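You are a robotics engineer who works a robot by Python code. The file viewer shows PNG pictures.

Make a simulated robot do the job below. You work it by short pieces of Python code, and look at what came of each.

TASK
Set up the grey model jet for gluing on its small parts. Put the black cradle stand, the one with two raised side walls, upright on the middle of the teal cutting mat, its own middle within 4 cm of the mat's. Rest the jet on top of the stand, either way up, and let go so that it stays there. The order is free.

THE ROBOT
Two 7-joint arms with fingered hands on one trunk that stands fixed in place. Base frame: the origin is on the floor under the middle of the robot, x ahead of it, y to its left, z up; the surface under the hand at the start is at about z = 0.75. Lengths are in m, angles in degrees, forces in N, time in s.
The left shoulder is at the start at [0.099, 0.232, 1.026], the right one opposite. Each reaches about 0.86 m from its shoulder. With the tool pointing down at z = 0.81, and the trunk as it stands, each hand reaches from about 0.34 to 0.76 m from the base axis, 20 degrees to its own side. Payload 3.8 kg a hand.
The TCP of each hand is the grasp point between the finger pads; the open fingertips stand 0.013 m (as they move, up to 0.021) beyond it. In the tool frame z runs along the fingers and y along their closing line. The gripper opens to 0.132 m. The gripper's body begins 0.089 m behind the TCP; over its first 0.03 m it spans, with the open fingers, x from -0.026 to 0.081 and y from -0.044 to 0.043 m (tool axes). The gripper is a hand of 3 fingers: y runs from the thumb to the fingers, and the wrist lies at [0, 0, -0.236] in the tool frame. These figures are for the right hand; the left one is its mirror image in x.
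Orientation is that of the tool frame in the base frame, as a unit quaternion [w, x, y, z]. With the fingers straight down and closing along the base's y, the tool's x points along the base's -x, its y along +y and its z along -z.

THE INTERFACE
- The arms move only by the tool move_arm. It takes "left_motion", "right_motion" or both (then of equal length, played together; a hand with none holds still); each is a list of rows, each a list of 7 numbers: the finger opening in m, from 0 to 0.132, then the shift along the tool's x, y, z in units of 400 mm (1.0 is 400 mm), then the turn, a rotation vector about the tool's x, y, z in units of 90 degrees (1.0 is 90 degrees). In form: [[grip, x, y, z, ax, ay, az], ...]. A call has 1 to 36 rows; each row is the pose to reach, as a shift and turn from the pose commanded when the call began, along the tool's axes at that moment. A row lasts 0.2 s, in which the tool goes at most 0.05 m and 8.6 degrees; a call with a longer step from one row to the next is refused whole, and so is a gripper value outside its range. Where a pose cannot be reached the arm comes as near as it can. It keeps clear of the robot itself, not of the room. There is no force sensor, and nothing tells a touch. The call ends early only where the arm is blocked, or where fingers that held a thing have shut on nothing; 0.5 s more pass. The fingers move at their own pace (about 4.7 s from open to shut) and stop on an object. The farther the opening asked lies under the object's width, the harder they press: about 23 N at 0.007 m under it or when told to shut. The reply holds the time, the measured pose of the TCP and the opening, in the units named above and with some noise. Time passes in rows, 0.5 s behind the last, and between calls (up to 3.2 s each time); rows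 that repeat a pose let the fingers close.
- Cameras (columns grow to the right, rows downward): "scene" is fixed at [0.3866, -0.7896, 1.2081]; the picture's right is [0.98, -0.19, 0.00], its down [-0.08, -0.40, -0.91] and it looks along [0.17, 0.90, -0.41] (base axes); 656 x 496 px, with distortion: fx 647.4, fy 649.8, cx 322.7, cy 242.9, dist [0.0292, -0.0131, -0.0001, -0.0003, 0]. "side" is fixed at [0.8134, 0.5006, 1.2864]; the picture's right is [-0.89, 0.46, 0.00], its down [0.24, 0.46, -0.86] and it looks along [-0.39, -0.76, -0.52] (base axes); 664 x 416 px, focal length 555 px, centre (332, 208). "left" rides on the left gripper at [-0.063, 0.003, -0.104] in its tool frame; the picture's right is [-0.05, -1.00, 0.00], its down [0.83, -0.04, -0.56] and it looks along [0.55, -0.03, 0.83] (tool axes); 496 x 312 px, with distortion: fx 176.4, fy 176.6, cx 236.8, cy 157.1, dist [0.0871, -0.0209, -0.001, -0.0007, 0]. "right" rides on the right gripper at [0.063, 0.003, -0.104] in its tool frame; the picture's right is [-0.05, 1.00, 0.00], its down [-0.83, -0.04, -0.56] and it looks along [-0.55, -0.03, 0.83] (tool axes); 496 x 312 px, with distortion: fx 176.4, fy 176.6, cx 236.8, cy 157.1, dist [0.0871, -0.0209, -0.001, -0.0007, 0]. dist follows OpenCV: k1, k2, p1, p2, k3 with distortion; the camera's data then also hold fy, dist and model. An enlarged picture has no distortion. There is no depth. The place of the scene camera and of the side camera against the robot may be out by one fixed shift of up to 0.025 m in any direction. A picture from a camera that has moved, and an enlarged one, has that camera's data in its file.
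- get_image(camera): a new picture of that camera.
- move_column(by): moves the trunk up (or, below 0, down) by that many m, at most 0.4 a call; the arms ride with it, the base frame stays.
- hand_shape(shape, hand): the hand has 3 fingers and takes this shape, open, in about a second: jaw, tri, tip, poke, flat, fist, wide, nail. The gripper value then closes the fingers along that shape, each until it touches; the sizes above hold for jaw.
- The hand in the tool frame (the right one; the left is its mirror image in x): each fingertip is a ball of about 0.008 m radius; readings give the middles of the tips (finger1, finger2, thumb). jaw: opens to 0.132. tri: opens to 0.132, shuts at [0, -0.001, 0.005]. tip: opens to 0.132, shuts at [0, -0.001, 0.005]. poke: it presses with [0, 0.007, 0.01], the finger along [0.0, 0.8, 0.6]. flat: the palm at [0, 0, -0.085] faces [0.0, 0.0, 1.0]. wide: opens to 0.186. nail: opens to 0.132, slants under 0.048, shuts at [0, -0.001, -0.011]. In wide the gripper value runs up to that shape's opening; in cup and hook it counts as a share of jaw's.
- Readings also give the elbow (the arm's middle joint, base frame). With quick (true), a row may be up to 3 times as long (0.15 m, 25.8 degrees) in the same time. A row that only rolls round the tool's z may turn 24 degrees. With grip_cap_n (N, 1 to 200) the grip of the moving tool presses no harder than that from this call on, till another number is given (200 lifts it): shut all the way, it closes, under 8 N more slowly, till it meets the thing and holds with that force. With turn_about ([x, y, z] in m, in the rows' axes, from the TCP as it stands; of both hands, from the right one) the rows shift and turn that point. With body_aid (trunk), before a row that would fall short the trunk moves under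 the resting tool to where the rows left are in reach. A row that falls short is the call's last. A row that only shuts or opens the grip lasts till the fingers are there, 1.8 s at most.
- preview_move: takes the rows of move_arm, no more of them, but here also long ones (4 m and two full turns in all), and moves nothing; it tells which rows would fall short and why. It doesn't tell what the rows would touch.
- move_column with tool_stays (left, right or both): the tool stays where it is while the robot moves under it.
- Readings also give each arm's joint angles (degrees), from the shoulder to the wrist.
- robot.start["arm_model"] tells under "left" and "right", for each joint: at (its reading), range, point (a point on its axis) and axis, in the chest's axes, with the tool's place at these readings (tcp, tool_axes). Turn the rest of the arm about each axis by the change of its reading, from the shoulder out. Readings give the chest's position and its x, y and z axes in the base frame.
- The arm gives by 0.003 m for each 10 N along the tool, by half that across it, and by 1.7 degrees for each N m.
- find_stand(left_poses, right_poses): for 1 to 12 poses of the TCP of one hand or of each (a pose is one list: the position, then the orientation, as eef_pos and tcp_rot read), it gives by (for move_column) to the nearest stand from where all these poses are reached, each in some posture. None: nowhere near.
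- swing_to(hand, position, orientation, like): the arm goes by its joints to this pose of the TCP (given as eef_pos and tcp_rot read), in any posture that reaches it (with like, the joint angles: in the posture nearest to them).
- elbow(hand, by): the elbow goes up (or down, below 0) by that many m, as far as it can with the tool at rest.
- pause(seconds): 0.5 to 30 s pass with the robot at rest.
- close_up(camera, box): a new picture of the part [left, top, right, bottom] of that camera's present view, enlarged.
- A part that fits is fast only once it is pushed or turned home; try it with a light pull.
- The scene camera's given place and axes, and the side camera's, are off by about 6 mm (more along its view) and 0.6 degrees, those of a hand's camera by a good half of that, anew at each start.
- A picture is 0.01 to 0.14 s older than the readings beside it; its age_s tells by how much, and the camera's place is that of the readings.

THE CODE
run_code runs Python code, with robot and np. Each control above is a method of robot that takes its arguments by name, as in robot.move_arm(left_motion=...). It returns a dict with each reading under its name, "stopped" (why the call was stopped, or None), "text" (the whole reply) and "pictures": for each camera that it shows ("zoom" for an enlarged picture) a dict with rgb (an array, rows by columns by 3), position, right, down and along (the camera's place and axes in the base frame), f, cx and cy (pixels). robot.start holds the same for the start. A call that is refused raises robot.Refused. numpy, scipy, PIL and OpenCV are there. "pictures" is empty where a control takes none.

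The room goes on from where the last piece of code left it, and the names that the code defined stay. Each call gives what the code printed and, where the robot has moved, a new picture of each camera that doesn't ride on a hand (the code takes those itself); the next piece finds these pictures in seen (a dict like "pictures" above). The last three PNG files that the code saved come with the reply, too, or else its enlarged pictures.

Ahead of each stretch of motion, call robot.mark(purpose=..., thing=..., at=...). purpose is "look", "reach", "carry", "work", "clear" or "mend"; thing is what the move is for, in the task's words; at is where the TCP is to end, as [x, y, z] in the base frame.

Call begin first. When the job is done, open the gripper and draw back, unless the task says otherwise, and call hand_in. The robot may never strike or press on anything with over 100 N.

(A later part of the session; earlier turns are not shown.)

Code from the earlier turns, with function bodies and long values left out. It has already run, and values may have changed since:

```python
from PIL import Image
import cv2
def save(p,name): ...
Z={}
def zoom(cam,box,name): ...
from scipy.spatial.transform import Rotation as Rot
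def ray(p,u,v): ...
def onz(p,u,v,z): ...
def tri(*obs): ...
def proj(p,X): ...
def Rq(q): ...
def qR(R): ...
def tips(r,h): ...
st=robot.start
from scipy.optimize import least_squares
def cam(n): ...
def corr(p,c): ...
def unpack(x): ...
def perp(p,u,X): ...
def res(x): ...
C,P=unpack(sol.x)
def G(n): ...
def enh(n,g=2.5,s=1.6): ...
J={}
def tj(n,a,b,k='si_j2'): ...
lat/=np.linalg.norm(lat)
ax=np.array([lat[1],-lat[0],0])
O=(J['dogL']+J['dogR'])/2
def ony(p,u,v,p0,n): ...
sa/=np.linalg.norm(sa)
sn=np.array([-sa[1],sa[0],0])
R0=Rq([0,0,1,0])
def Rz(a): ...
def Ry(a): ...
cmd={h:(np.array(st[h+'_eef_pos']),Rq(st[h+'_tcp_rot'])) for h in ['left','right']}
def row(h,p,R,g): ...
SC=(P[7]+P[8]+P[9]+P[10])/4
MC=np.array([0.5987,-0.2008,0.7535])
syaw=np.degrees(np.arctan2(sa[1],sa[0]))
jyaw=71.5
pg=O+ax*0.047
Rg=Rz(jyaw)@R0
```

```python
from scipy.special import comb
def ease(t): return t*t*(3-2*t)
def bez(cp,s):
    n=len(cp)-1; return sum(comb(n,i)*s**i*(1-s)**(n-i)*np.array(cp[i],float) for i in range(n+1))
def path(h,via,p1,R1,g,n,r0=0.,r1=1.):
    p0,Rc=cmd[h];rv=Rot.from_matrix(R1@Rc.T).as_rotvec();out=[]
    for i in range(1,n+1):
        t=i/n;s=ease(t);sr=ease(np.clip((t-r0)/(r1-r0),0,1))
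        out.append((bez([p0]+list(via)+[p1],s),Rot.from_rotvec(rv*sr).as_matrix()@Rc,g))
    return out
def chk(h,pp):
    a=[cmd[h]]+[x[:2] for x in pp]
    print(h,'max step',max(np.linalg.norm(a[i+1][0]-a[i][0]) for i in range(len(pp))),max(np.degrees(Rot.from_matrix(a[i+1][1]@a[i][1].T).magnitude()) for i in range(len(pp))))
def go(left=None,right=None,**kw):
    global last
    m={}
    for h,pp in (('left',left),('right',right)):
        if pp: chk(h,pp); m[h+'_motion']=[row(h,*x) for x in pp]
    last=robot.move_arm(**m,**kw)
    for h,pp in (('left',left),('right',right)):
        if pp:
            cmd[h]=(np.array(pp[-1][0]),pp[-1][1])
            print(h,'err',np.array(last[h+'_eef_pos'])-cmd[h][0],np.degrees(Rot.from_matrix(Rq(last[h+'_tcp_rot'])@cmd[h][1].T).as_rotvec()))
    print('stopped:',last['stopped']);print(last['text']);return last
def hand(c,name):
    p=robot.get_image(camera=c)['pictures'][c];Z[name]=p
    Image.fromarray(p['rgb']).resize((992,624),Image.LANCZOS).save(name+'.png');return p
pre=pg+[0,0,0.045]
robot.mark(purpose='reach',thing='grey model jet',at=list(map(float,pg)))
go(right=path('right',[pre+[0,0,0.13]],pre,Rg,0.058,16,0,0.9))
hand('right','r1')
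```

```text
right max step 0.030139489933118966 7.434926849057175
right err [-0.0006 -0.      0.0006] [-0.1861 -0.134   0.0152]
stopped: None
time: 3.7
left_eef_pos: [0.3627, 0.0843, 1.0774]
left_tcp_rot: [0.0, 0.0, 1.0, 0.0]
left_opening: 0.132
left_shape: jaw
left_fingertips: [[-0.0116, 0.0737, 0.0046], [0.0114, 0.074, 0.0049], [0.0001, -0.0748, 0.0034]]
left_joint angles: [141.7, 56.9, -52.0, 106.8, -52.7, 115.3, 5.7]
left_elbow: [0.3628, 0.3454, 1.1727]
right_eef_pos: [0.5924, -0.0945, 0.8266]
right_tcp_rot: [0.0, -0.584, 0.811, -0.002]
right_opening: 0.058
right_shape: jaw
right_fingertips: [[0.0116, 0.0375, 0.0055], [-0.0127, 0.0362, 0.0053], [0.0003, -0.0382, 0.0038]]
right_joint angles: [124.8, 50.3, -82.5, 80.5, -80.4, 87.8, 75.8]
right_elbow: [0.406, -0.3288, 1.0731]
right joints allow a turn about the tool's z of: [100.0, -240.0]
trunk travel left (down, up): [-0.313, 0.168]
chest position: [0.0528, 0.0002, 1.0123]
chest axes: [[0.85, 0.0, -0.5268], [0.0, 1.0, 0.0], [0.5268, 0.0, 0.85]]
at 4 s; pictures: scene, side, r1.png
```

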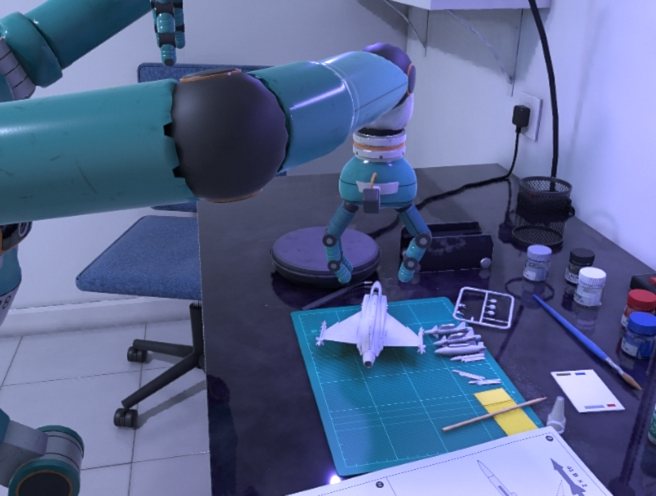

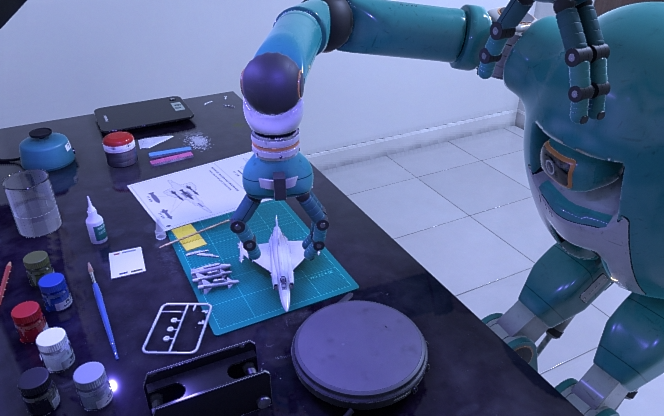

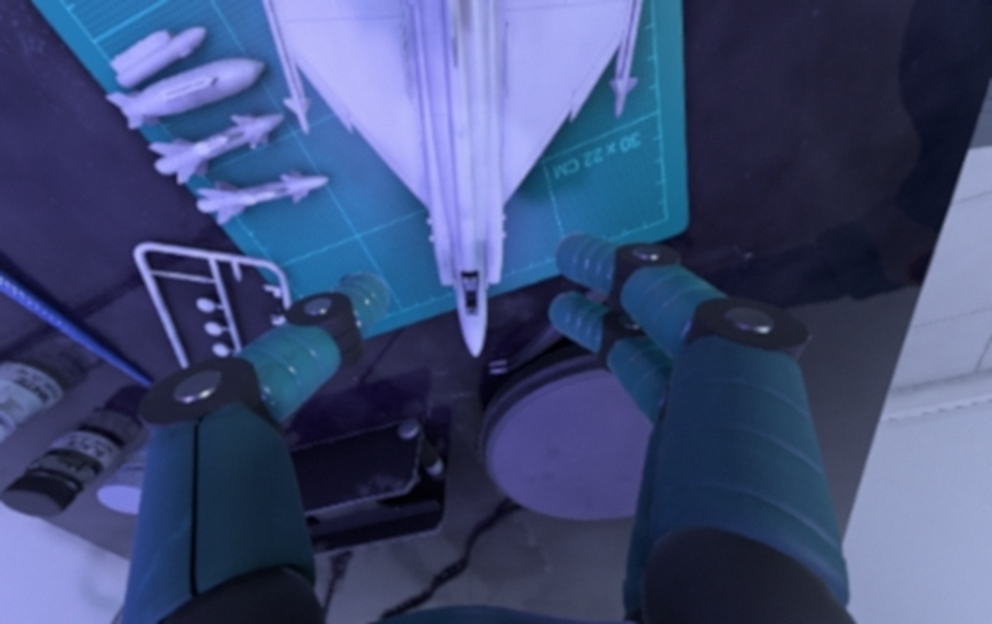

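```python
def overlay(p,Xs,name,s=2,g=1.0):
    a=((p['rgb']/255.)**g*255).astype(np.uint8)
    a=cv2.resize(a,None,fx=s,fy=s,interpolation=cv2.INTER_CUBIC)
    for X in Xs:
        u=(proj(p,X)+0.5)*s-0.5
        if np.all(np.abs(u)<1e4): cv2.circle(a,(int(round(u[0])),int(round(u[1]))),3,(255,0,0),-1)
    Image.fromarray(a).save(name+'.png')
overlay(Z['r1'],list(J.values())+list(tips(last,'right'))+list(P[:2])+list(P[7:]),'r1o')
zoom('scene',[310,230,440,330],'sc_a');zoom('side',[220,215,350,315],'si_a')
overlay(G('sc_a'),tips(last,'right'),'sc_a',1);overlay(G('si_a'),tips(last,'right'),'si_a',1)
```

```text
sc_a {'position': array([ 0.3866, -0.7896,  1.2081]), 'right': array([ 0.9817, -0.1905,  0.    ]), 'down': array([-0.0777, -0.4002, -0.9131]), 'along': array([ 0.1739,  0.8964, -0.4077]), 'f': 3260.1, 'cx': 64.8, 'cy': 64.6, 'age_s': 0.069, 'rgb': (502, 656, 3)}
si_a {'position': array([0.8134, 0.5006, 1.2864]), 'right': array([-0.8895,  0.457 ,  0.    ]), 'down': array([ 0.236 ,  0.4593, -0.8563]), 'along': array([-0.3913, -0.7617, -0.5164]), 'f': 2308.9, 'cx': 527.5, 'cy': -29.1, 'age_s': 0.105, 'rgb': (416, 664, 3)}
at 4 s; pictures: r1o.png, sc_a.png, si_a.png
```

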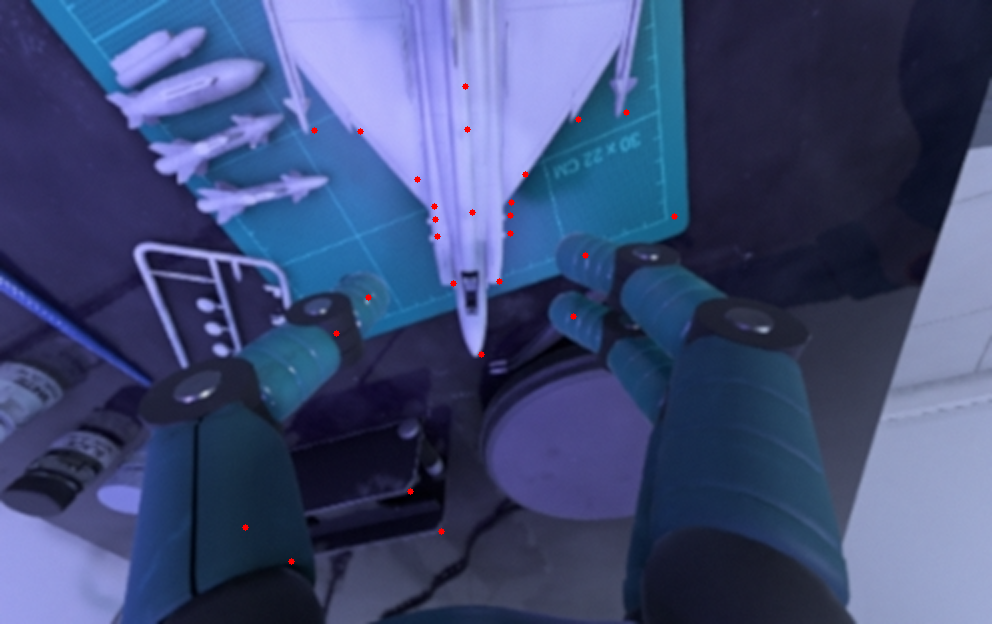

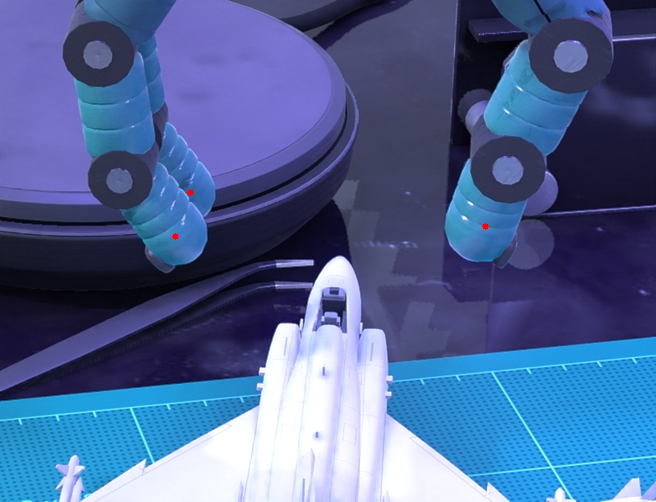

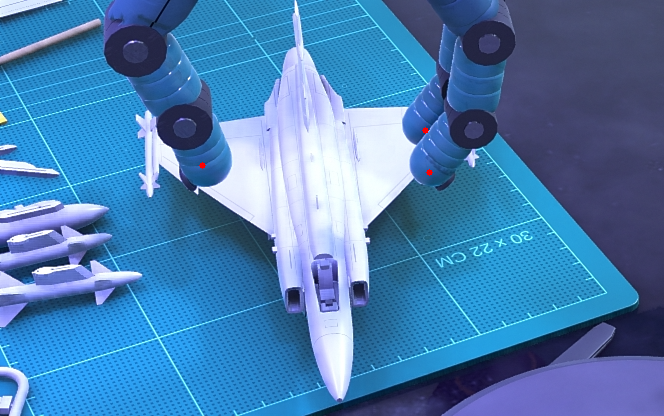

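```python
pg=O+ax*0.0465;pg[2]=0.781
robot.mark(purpose='reach',thing='grey model jet',at=list(map(float,pg)))
go(right=path('right',[],pg,Rg,0.05,5)+[(pg,Rg,0.0)],grip_cap_n=10)
hand('right','r2')
zoom('scene',[310,260,440,360],'sc_a');zoom('side',[220,225,350,325],'si_a')
```

```text
right max step 0.013320822196846558 3.098378874584367e-15
right err [0.0012 0.0003 0.0003] [-0.1861 -0.134   0.0152]
stopped: None
time: 6.9
left_eef_pos: [0.3628, 0.0844, 1.0774]
left_tcp_rot: [0.0, 0.0, 1.0, 0.0]
left_opening: 0.132
left_shape: jaw
left_fingertips: [[-0.0116, 0.0737, 0.0046], [0.0114, 0.074, 0.0049], [0.0001, -0.0748, 0.0034]]
left_joint angles: [141.7, 56.9, -52.0, 106.8, -52.7, 115.3, 5.7]
left_elbow: [0.3628, 0.3454, 1.1727]
right_eef_pos: [0.5941, -0.0947, 0.7813]
right_tcp_rot: [0.0, -0.584, 0.811, -0.002]
right_opening: 0.0264
right_shape: jaw
right_fingertips: [[0.012, 0.0221, 0.0048], [-0.0124, 0.0213, 0.0045], [-0.0006, -0.0209, 0.004]]
right_joint angles: [120.7, 49.2, -83.8, 80.6, -83.3, 83.8, 76.1]
right_elbow: [0.4091, -0.3296, 1.0461]
right joints allow a turn about the tool's z of: [100.0, -240.0]
trunk travel left (down, up): [-0.313, 0.168]
chest position: [0.0528, 0.0002, 1.0123]
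chest axes: [[0.8499, 0.0, -0.5269], [0.0, 1.0, 0.0], [0.5269, 0.0, 0.8499]]
sc_a {'position': array([ 0.3866, -0.7896,  1.2081]), 'right': array([ 0.9817, -0.1905,  0.    ]), 'down': array([-0.0777, -0.4002, -0.9131]), 'along': array([ 0.1739,  0.8964, -0.4077]), 'f': 3262.7, 'cx': 64.6, 'cy': -85.7, 'age_s': 0.089, 'rgb': (502, 656, 3)}
si_a {'position': array([0.8134, 0.5006, 1.2864]), 'right': array([-0.8895,  0.457 ,  0.    ]), 'down': array([ 0.236 ,  0.4593, -0.8563]), 'along': array([-0.3913, -0.7617, -0.5164]), 'f': 2308.9, 'cx': 527.5, 'cy': -70.7, 'age_s': 0.058, 'rgb': (416, 664, 3)}
at 7 s; pictures: scene, side, r2.png, sc_a.png, si_a.png
```

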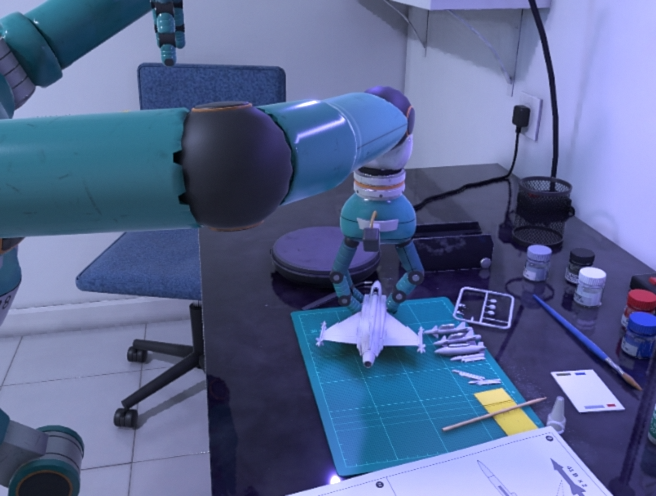

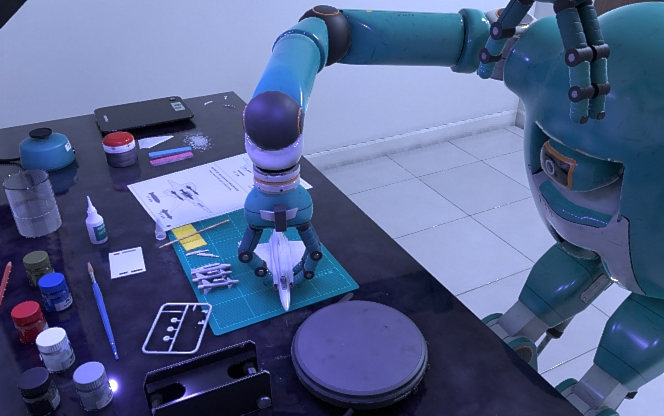

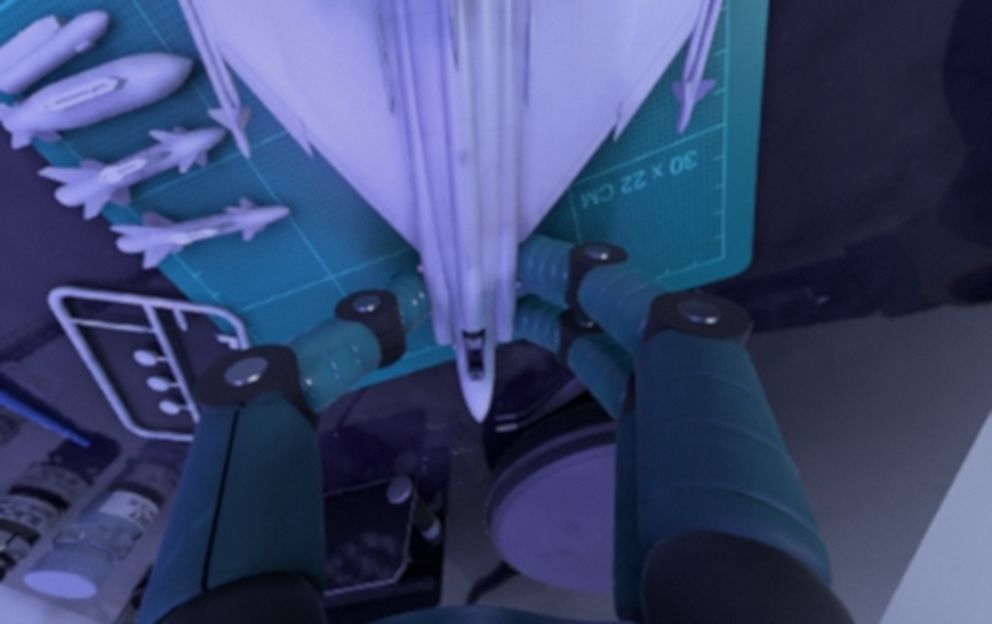

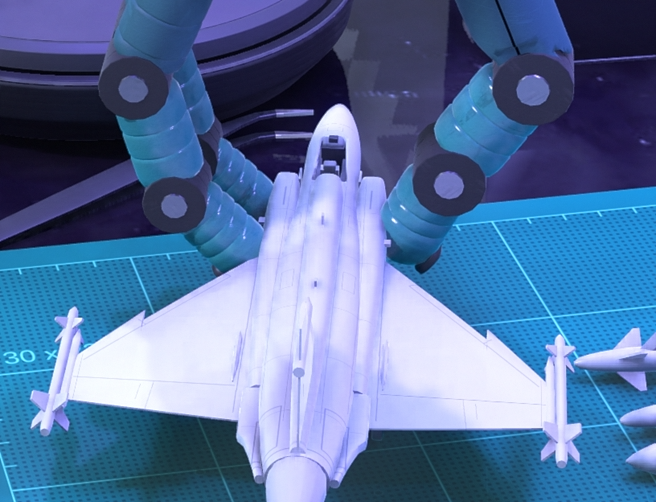

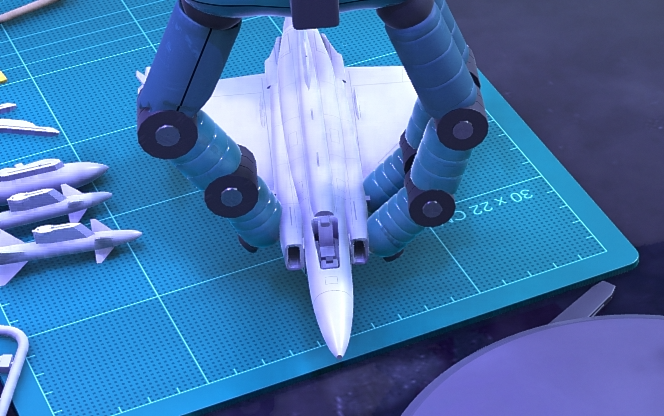

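```python
grasp_read=last
wait=np.array([0.45,-0.36,0.96]);Rw=Rz(95)@R0
robot.mark(purpose='carry',thing='grey model jet',at=list(map(float,wait)))
go(right=path('right',[],pg+[0,0,0.04],Rg,0.0,5))
hand('right','r3')
zoom('scene',[310,230,440,340],'sc_a');zoom('side',[220,200,350,300],'si_a')
```

```text
right max step 0.011840000000000073 0.0
right err [ 0.0005 -0.0001  0.0008] [-0.1191 -0.227   0.0152]
stopped: None
time: 8.2
left_eef_pos: [0.3628, 0.0844, 1.0774]
left_tcp_rot: [0.0, 0.0, 1.0, 0.0]
left_opening: 0.132
left_shape: jaw
left_fingertips: [[-0.0116, 0.0737, 0.0046], [0.0114, 0.074, 0.0049], [0.0001, -0.0748, 0.0034]]
left_joint angles: [141.7, 56.9, -52.0, 106.8, -52.7, 115.3, 5.7]
left_elbow: [0.3628, 0.3454, 1.1727]
right_eef_pos: [0.5934, -0.0951, 0.8218]
right_tcp_rot: [0.001, -0.584, 0.811, -0.002]
right_opening: 0.0252
right_shape: jaw
right_fingertips: [[0.0119, 0.0211, 0.0062], [-0.0124, 0.0198, 0.005], [-0.0006, -0.0209, 0.004]]
right_joint angles: [123.9, 50.2, -82.1, 80.4, -81.1, 87.6, 75.7]
right_elbow: [0.4077, -0.3302, 1.0631]
right joints allow a turn about the tool's z of: [100.0, -240.0]
trunk travel left (down, up): [-0.313, 0.168]
chest position: [0.0528, 0.0002, 1.0123]
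chest axes: [[0.85, 0.0, -0.5268], [0.0, 1.0, 0.0], [0.5268, 0.0, 0.85]]
sc_a {'position': array([ 0.3866, -0.7896,  1.2081]), 'right': array([ 0.9817, -0.1905,  0.    ]), 'down': array([-0.0777, -0.4002, -0.9131]), 'along': array([ 0.1739,  0.8964, -0.4077]), 'f': 2964.8, 'cx': 88.7, 'cy': 58.7, 'age_s': 0.059, 'rgb': (502, 656, 3)}
si_a {'position': array([0.8134, 0.5006, 1.2864]), 'right': array([-0.8895,  0.457 ,  0.    ]), 'down': array([ 0.236 ,  0.4593, -0.8563]), 'along': array([-0.3913, -0.7617, -0.5164]), 'f': 2308.9, 'cx': 527.5, 'cy': 33.3, 'age_s': 0.095, 'rgb': (416, 664, 3)}
at 8 s; pictures: scene, side, r3.png, sc_a.png, si_a.png
```

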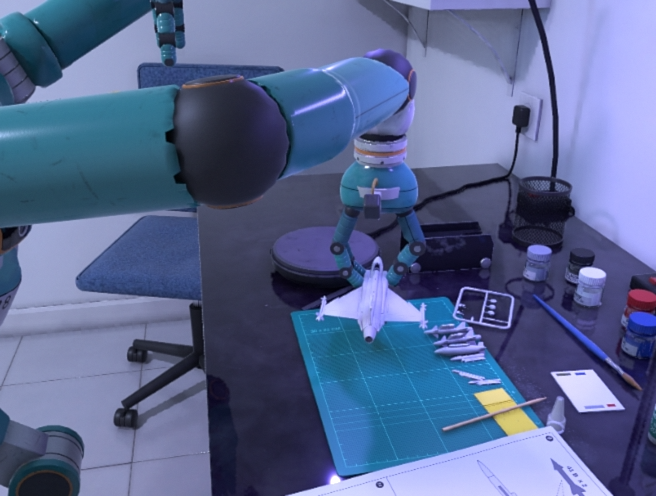

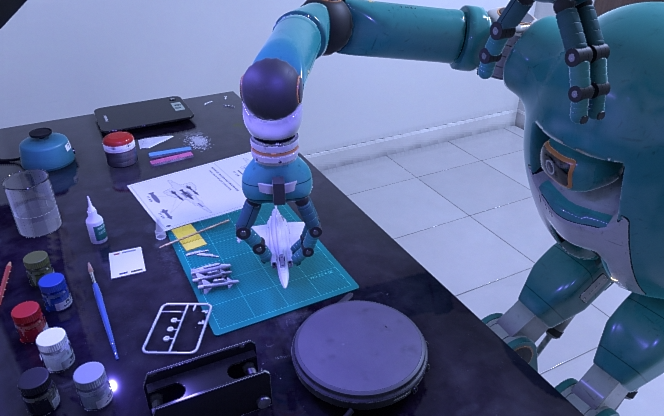

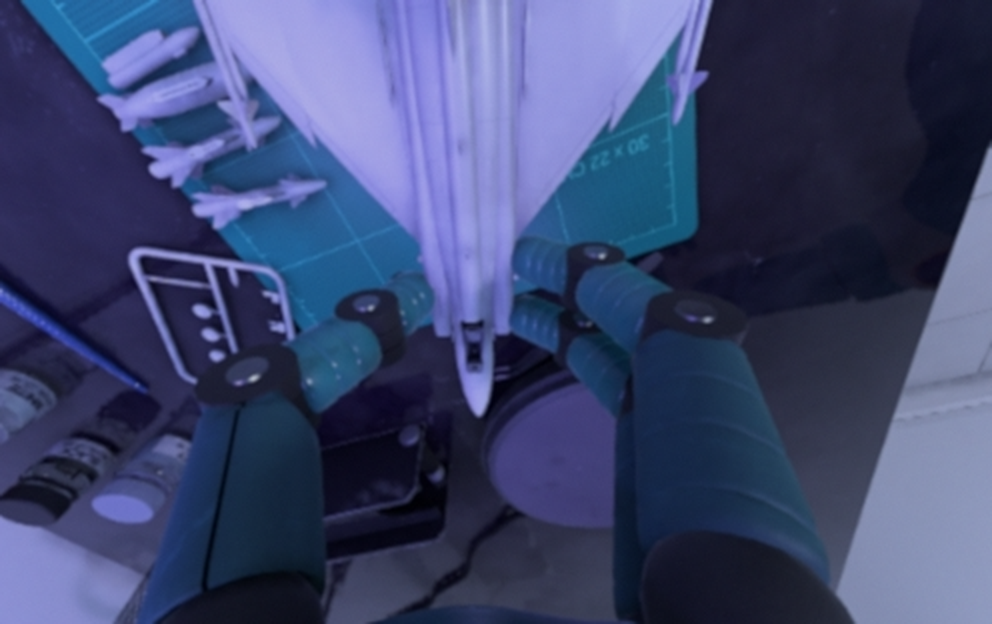

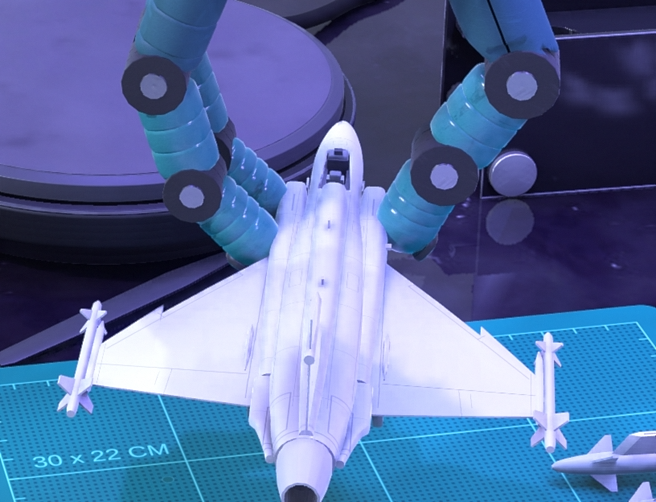

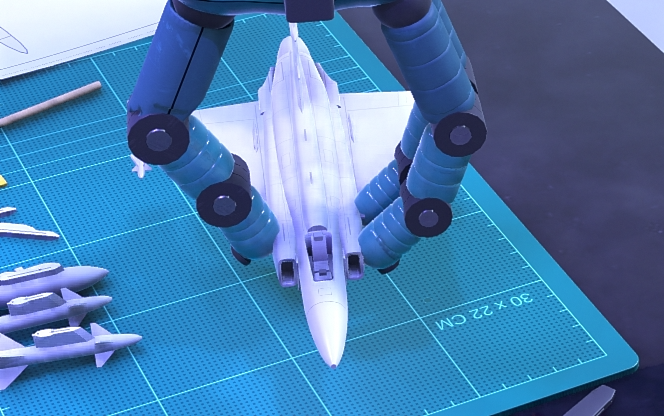

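```python
zoom('scene',[310,245,435,345],'sc_b');enh('sc_b',2.2,2)
zoom('side',[235,230,335,292],'si_b');enh('si_b',1.8,2)
zoom('right',[170,100,310,215],'r_b');enh('r_b',1,2)
```

```text
sc_b {'position': array([ 0.3866, -0.7896,  1.2081]), 'right': array([ 0.9817, -0.1905,  0.    ]), 'down': array([-0.0777, -0.4002, -0.9131]), 'along': array([ 0.1739,  0.8964, -0.4077]), 'f': 3262.7, 'cx': 77.1, 'cy': -10.8, 'age_s': 0.059, 'rgb': (502, 656, 3)}
si_b {'position': array([0.8134, 0.5006, 1.2864]), 'right': array([-0.8895,  0.457 ,  0.    ]), 'down': array([ 0.236 ,  0.4593, -0.8563]), 'along': array([-0.3913, -0.7617, -0.5164]), 'f': 3685.3, 'cx': 644.1, 'cy': -143.9, 'age_s': 0.095, 'rgb': (416, 664, 3)}
r_b {'position': array([ 0.5695, -0.154 ,  0.925 ]), 'right': array([-0.9302,  0.3671, -0.0055]), 'down': array([0.3027, 0.7754, 0.5542]), 'along': array([ 0.2077,  0.5138, -0.8323]), 'f': 482.6, 'cx': 239.3, 'cy': 154.4, 'age_s': 0.029, 'rgb': (312, 496, 3)}
at 8 s; pictures: sc_b.png, si_b.png, r_b.png
```

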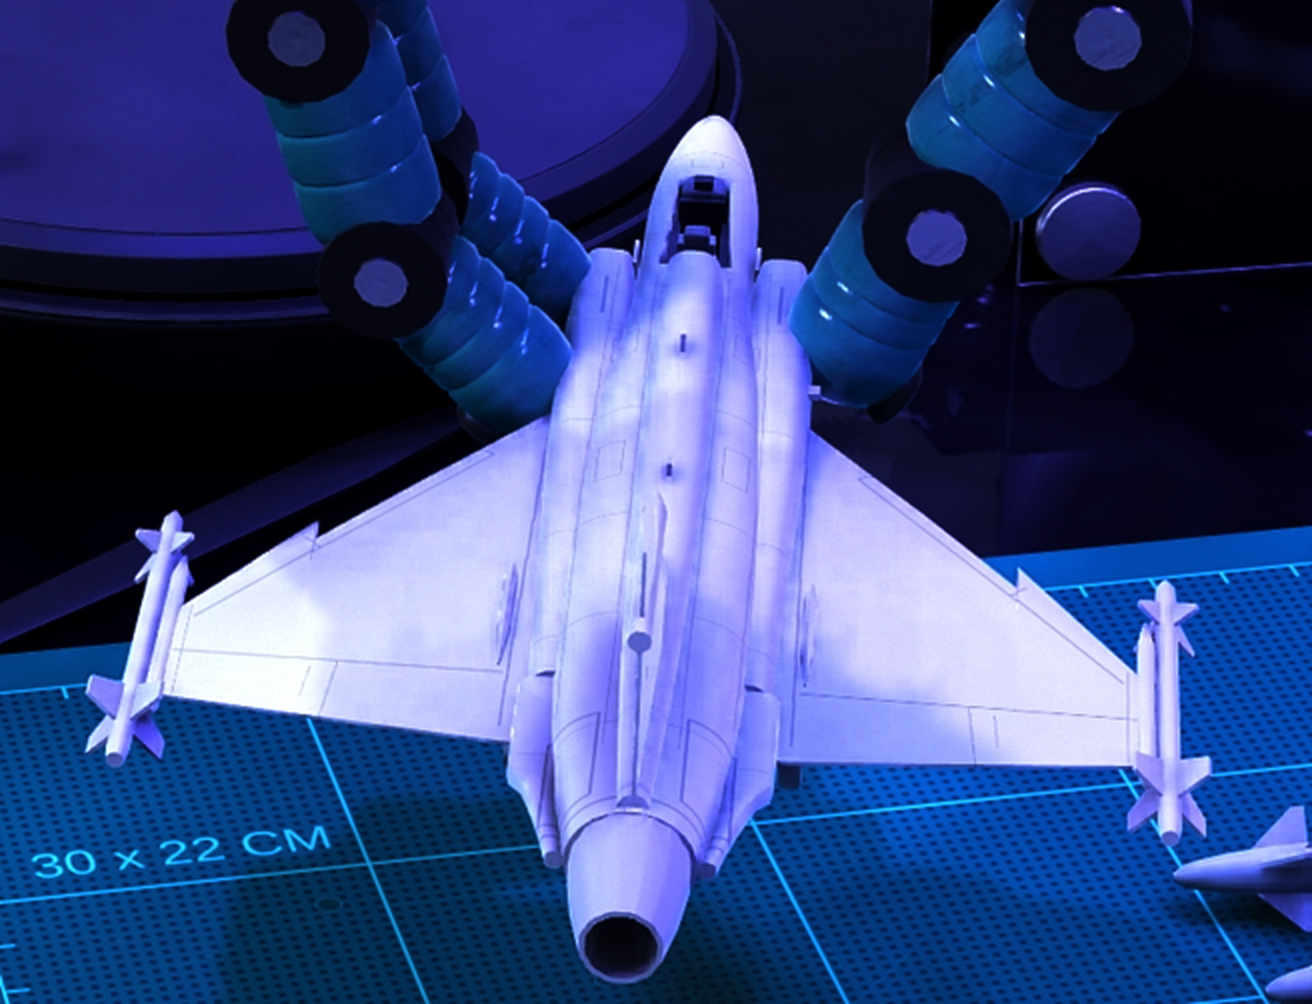

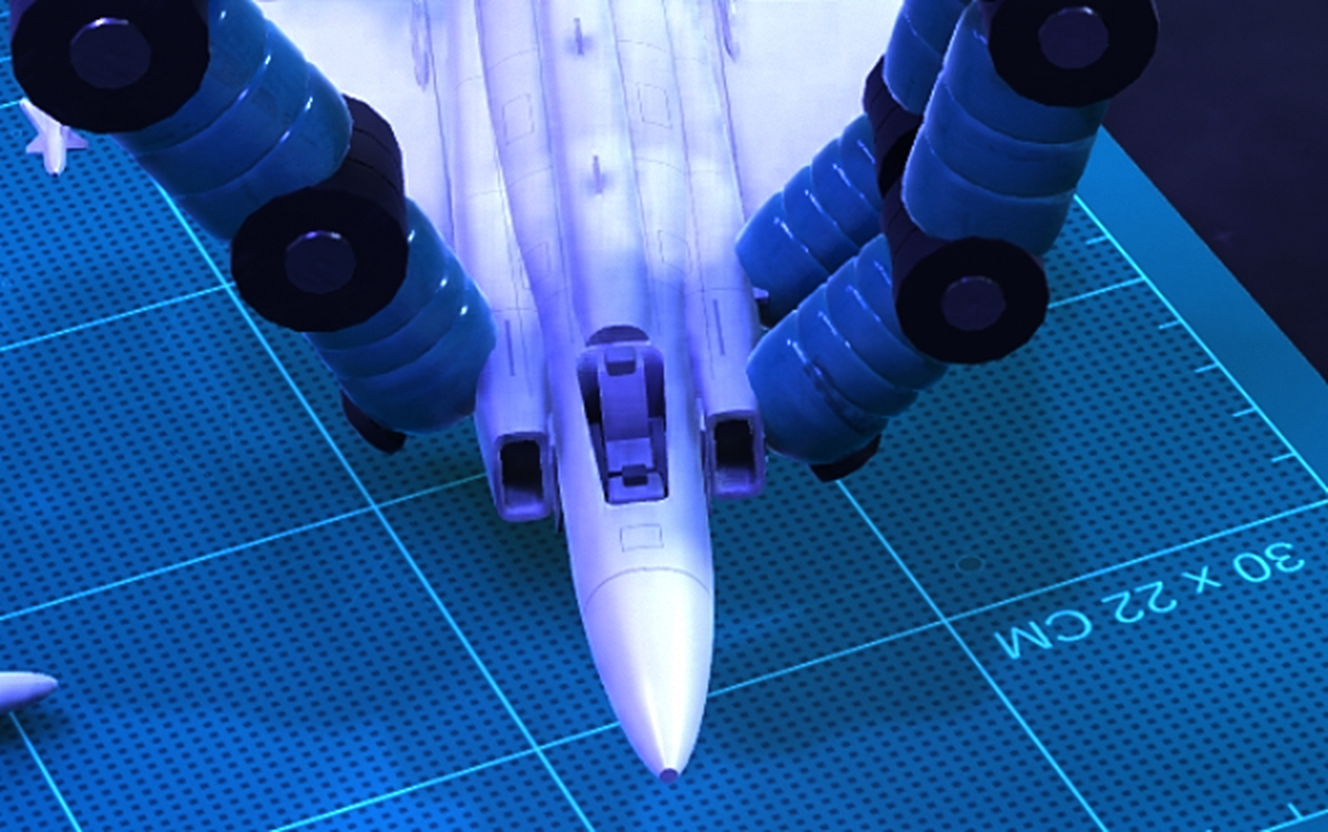

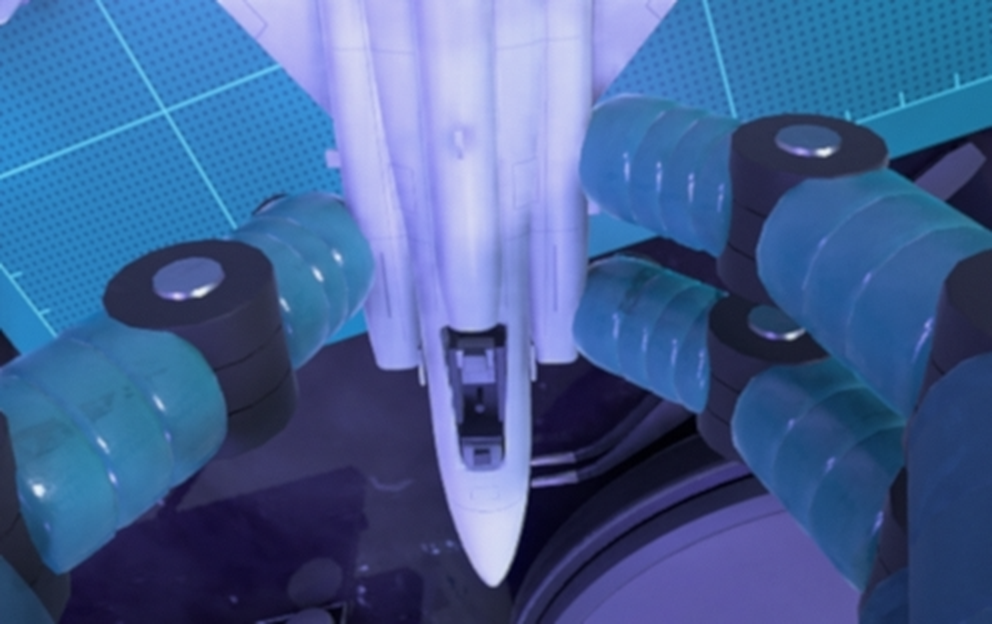

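```python
Rj0=np.c_[ax,lat,[0,0,1]]
JM={n:Rj0.T@(X-O) for n,X in J.items()}
def fitjet(obs,p0,R0_):
    def f(x):
        R=Rot.from_rotvec(x[3:]).as_matrix()@R0_
        return np.concatenate([perp(p,u,x[:3]+R@JM[n]) for p,n,u in obs])
    s=least_squares(f,np.r_[p0,0,0,0],x_scale=0.01,gtol=1e-14);R=Rot.from_rotvec(s.x[3:]).as_matrix()@R0_
    print('jet at',s.x[:3],'yaw,pitch,roll',Rot.from_matrix(R).as_euler('ZYX',degrees=True),'rms',np.sqrt(np.mean(s.fun**2)));return s.x[:3],R
ob=[(G('sc_b'),n,(u/2,v/2)) for n,u,v in [('dogL',318,522),('dogR',1019,568),('misL',174,511),('misR',1165,580),('misLt',115,759),('misRt',1171,838),('ant1',683,350),('ant2',669,475),('slatL',492,452),('slatR',861,479),('teLtip',166,694),('teRtip',1135,766),('noztop',620,912),('fintop',643,555),('nose',715,120)]]+[(G('si_b'),n,(u/2,v/2)) for n,u,v in [('nose',669,776),('intL',732,411),('intR',521,433),('misR',54,175),('ant1',599,192)]]
pj,Rj=fitjet(ob,O+[0,0,.04],Rj0)
print('tips now',(tips(last,'right')-pj)@Rj*1000);print('tips at grasp',(tips(grasp_read,'right')-O)@Rj0*1000)
```

```text
jet at [ 0.5779 -0.1397  0.7884] yaw,pitch,roll [71.5424 -1.5584  0.4468] rms 9.281764655670332e-05
tips now [[ 36.0602  20.7161  25.9532]
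 [ 60.3838  19.414   26.4904]
 [ 48.6019 -21.2625  28.3169]]
tips at grasp [[ 35.1094  20.9946  22.9563]
 [ 59.5106  20.2117  23.2019]
 [ 47.7402 -21.9942  23.8665]]
at 8 s; pictures: none, as the robot has not moved
```

```python
r=robot.pause(seconds=1.0);last=r;print(r['time'],r['right_eef_pos'],r['right_opening'],r['right_fingertips'])
zoom('scene',[310,245,435,345],'sc_c');zoom('right',[170,100,310,215],'r_c')
def shift(a,b,box):
    x0,y0,x1,y1=box;A=cv2.cvtColor(Z[a]['rgb'],cv2.COLOR_RGB2GRAY);B=cv2.cvtColor(Z[b]['rgb'],cv2.COLOR_RGB2GRAY)
    m=cv2.matchTemplate(B,A[y0:y1,x0:x1],cv2.TM_CCOEFF_NORMED);_,v,_,l=cv2.minMaxLoc(m);x,y=l
    sub=lambda a,b,c:0.5*(a-c)/(a-2*b+c)
    return x-x0+sub(m[y,x-1],m[y,x],m[y,x+1]),y-y0+sub(m[y-1,x],m[y,x],m[y+1,x]),v
for b in [(325,75,380,140),(280,420,345,495),(40,330,90,385),(560,370,610,425),(440,90,500,150)]: print(shift('sc_b','sc_c',b))
print(shift('r_b','r_c',(215,155,262,245)))
```

```text
9.2 [0.5933, -0.0951, 0.8214] 0.0252 [[0.0119, 0.0211, 0.0062], [-0.0124, 0.0198, 0.005], [-0.0006, -0.0209, 0.004]]
sc_c {'position': array([ 0.3866, -0.7896,  1.2081]), 'right': array([ 0.9817, -0.1905,  0.    ]), 'down': array([-0.0777, -0.4002, -0.9131]), 'along': array([ 0.1739,  0.8964, -0.4077]), 'f': 3262.7, 'cx': 77.1, 'cy': -10.8, 'age_s': 0.062, 'rgb': (502, 656, 3)}
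r_c {'position': array([ 0.5695, -0.1538,  0.9247]), 'right': array([-0.9302,  0.367 , -0.0049]), 'down': array([0.3031, 0.7756, 0.5537]), 'along': array([ 0.207 ,  0.5135, -0.8327]), 'f': 482.6, 'cx': 239.3, 'cy': 154.4, 'age_s': 0.032, 'rgb': (312, 496, 3)}
(np.float32(-0.6044065), np.float32(0.827132), 0.9822043776512146)
(np.float32(-0.71964204), np.float32(0.84444755), 0.9947178959846497)
(np.float32(-0.6934198), np.float32(0.79537845), 0.9787520170211792)
(np.float32(-0.48398024), np.float32(0.63733566), 0.9550517797470093)
(np.float32(-0.48463), np.float32(0.7855634), 0.981966495513916)
(np.float32(0.007077878), np.float32(0.0047870288), 0.9997555613517761)
at 9 s; pictures: scene, side, sc_c.png, r_c.png
```

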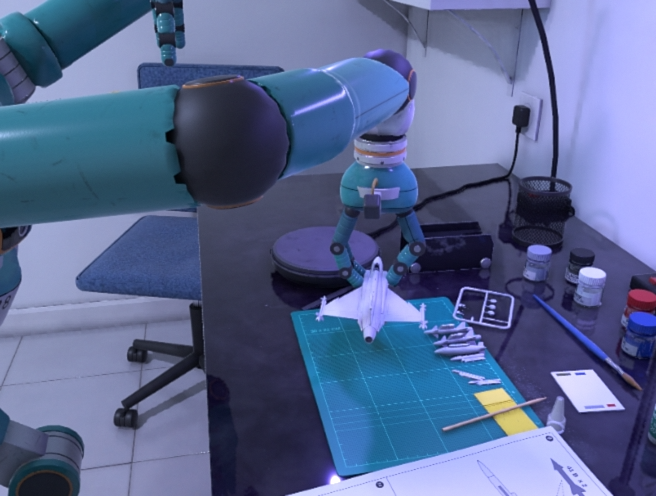

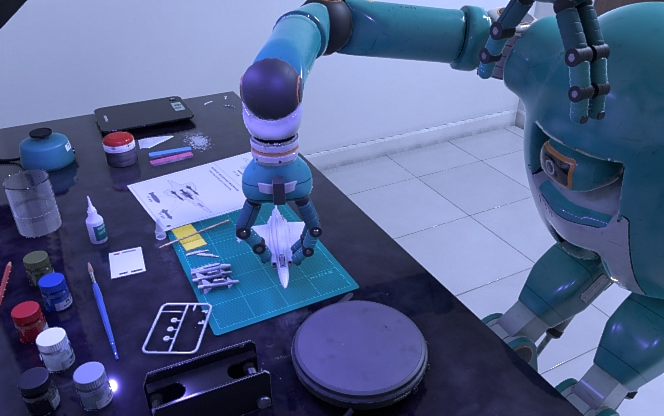

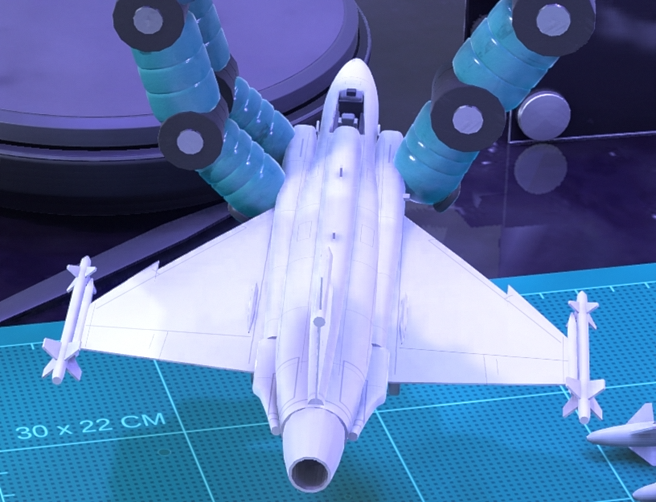

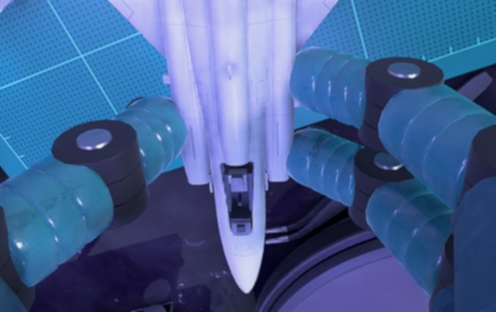

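```python
def tcp(r,h): return np.array(r[h+'_eef_pos']),Rq(r[h+'_tcp_rot'])
pt,Rt=np.array([0.5934,-0.0951,0.8218]),Rq([0.001,-0.584,0.811,-0.002])
j_in=(Rt.T@(pj-pt),Rt.T@Rj)
wait=np.array([0.45,-0.35,0.89]);Rw=Rz(92)@R0
robot.mark(purpose='carry',thing='grey model jet',at=list(map(float,wait)))
go(right=path('right',[cmd['right'][0]+[-0.02,-0.03,0.06]],wait,Rw,0.0,14))
zoom('right',[170,100,310,215],'r_d');print(shift('r_b','r_d',(215,155,262,245)))
pt,Rt=tcp(last,'right');pj2,Rj2=pt+Rt@j_in[0],Rt@j_in[1]
u=proj(G('si'),pj2+Rj2@[0.015,0,0.02]);zoom('side',[int(u[0]-48),int(u[1]-30),int(u[0]+48),int(u[1]+30)],'si_d');enh('si_d',1.2,2)
u=proj(G('sc'),pj2+Rj2@[-0.01,0,0.02]);zoom('scene',[int(u[0]-100),int(u[1]-76),int(u[0]+100),int(u[1]+76)],'sc_d');enh('sc_d',1,2)
```

```text
right max step 0.03797888558603229 2.1814868804664744
right err [-0.0021 -0.0008  0.0007] [-0.1592 -0.1649  0.2688]
stopped: None
time: 12.6
left_eef_pos: [0.3628, 0.0844, 1.0775]
left_tcp_rot: [0.0, 0.0, 1.0, 0.0]
left_opening: 0.132
left_shape: jaw
left_fingertips: [[-0.0116, 0.0737, 0.0046], [0.0114, 0.074, 0.0049], [0.0001, -0.0748, 0.0034]]
left_joint angles: [141.5, 56.9, -52.1, 107.0, -52.8, 115.2, 5.7]
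left_elbow: [0.3648, 0.3466, 1.171]
right_eef_pos: [0.4479, -0.3508, 0.8907]
right_tcp_rot: [0.0, 0.721, -0.693, 0.002]
right_opening: 0.0252
right_shape: jaw
right_fingertips: [[0.0117, 0.021, 0.005], [-0.0124, 0.0198, 0.005], [-0.0006, -0.0209, 0.004]]
right_joint angles: [118.6, 101.8, -73.9, 115.6, -73.0, 93.0, 39.9]
right_elbow: [0.2084, -0.5284, 1.0995]
right joints allow a turn about the tool's z of: [130.0, -210.0]
trunk travel left (down, up): [-0.313, 0.168]
chest position: [0.0528, 0.0001, 1.0149]
chest axes: [[0.8508, 0.0, -0.5255], [0.0001, 1.0, 0.0], [0.5255, 0.0, 0.8508]]
r_d {'position': array([ 0.4474, -0.4137,  0.9947]), 'right': array([-0.9999,  0.0135, -0.0033]), 'down': array([0.0095, 0.833 , 0.5532]), 'along': array([ 0.0102,  0.5531, -0.833 ]), 'f': 482.6, 'cx': 239.3, 'cy': 154.4, 'age_s': 0.025, 'rgb': (312, 496, 3)}
(np.float32(-0.07108491), np.float32(-0.11002679), 0.9505038261413574)
si_d {'position': array([0.8134, 0.5006, 1.2864]), 'right': array([-0.8895,  0.457 ,  0.    ]), 'down': array([ 0.236 ,  0.4593, -0.8563]), 'along': array([-0.3913, -0.7617, -0.5164]), 'f': 3838.8, 'cx': 615.6, 'cy': 782.1, 'age_s': 0.058, 'rgb': (416, 664, 3)}
sc_d {'position': array([ 0.3866, -0.7896,  1.2081]), 'right': array([ 0.9817, -0.1905,  0.    ]), 'down': array([-0.0777, -0.4002, -0.9131]), 'along': array([ 0.1739,  0.8964, -0.4077]), 'f': 2126.4, 'cx': 389.1, 'cy': -307.4, 'age_s': 0.089, 'rgb': (502, 656, 3)}
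at 13 s; pictures: scene, side, r_d.png, si_d.png, sc_d.png
```

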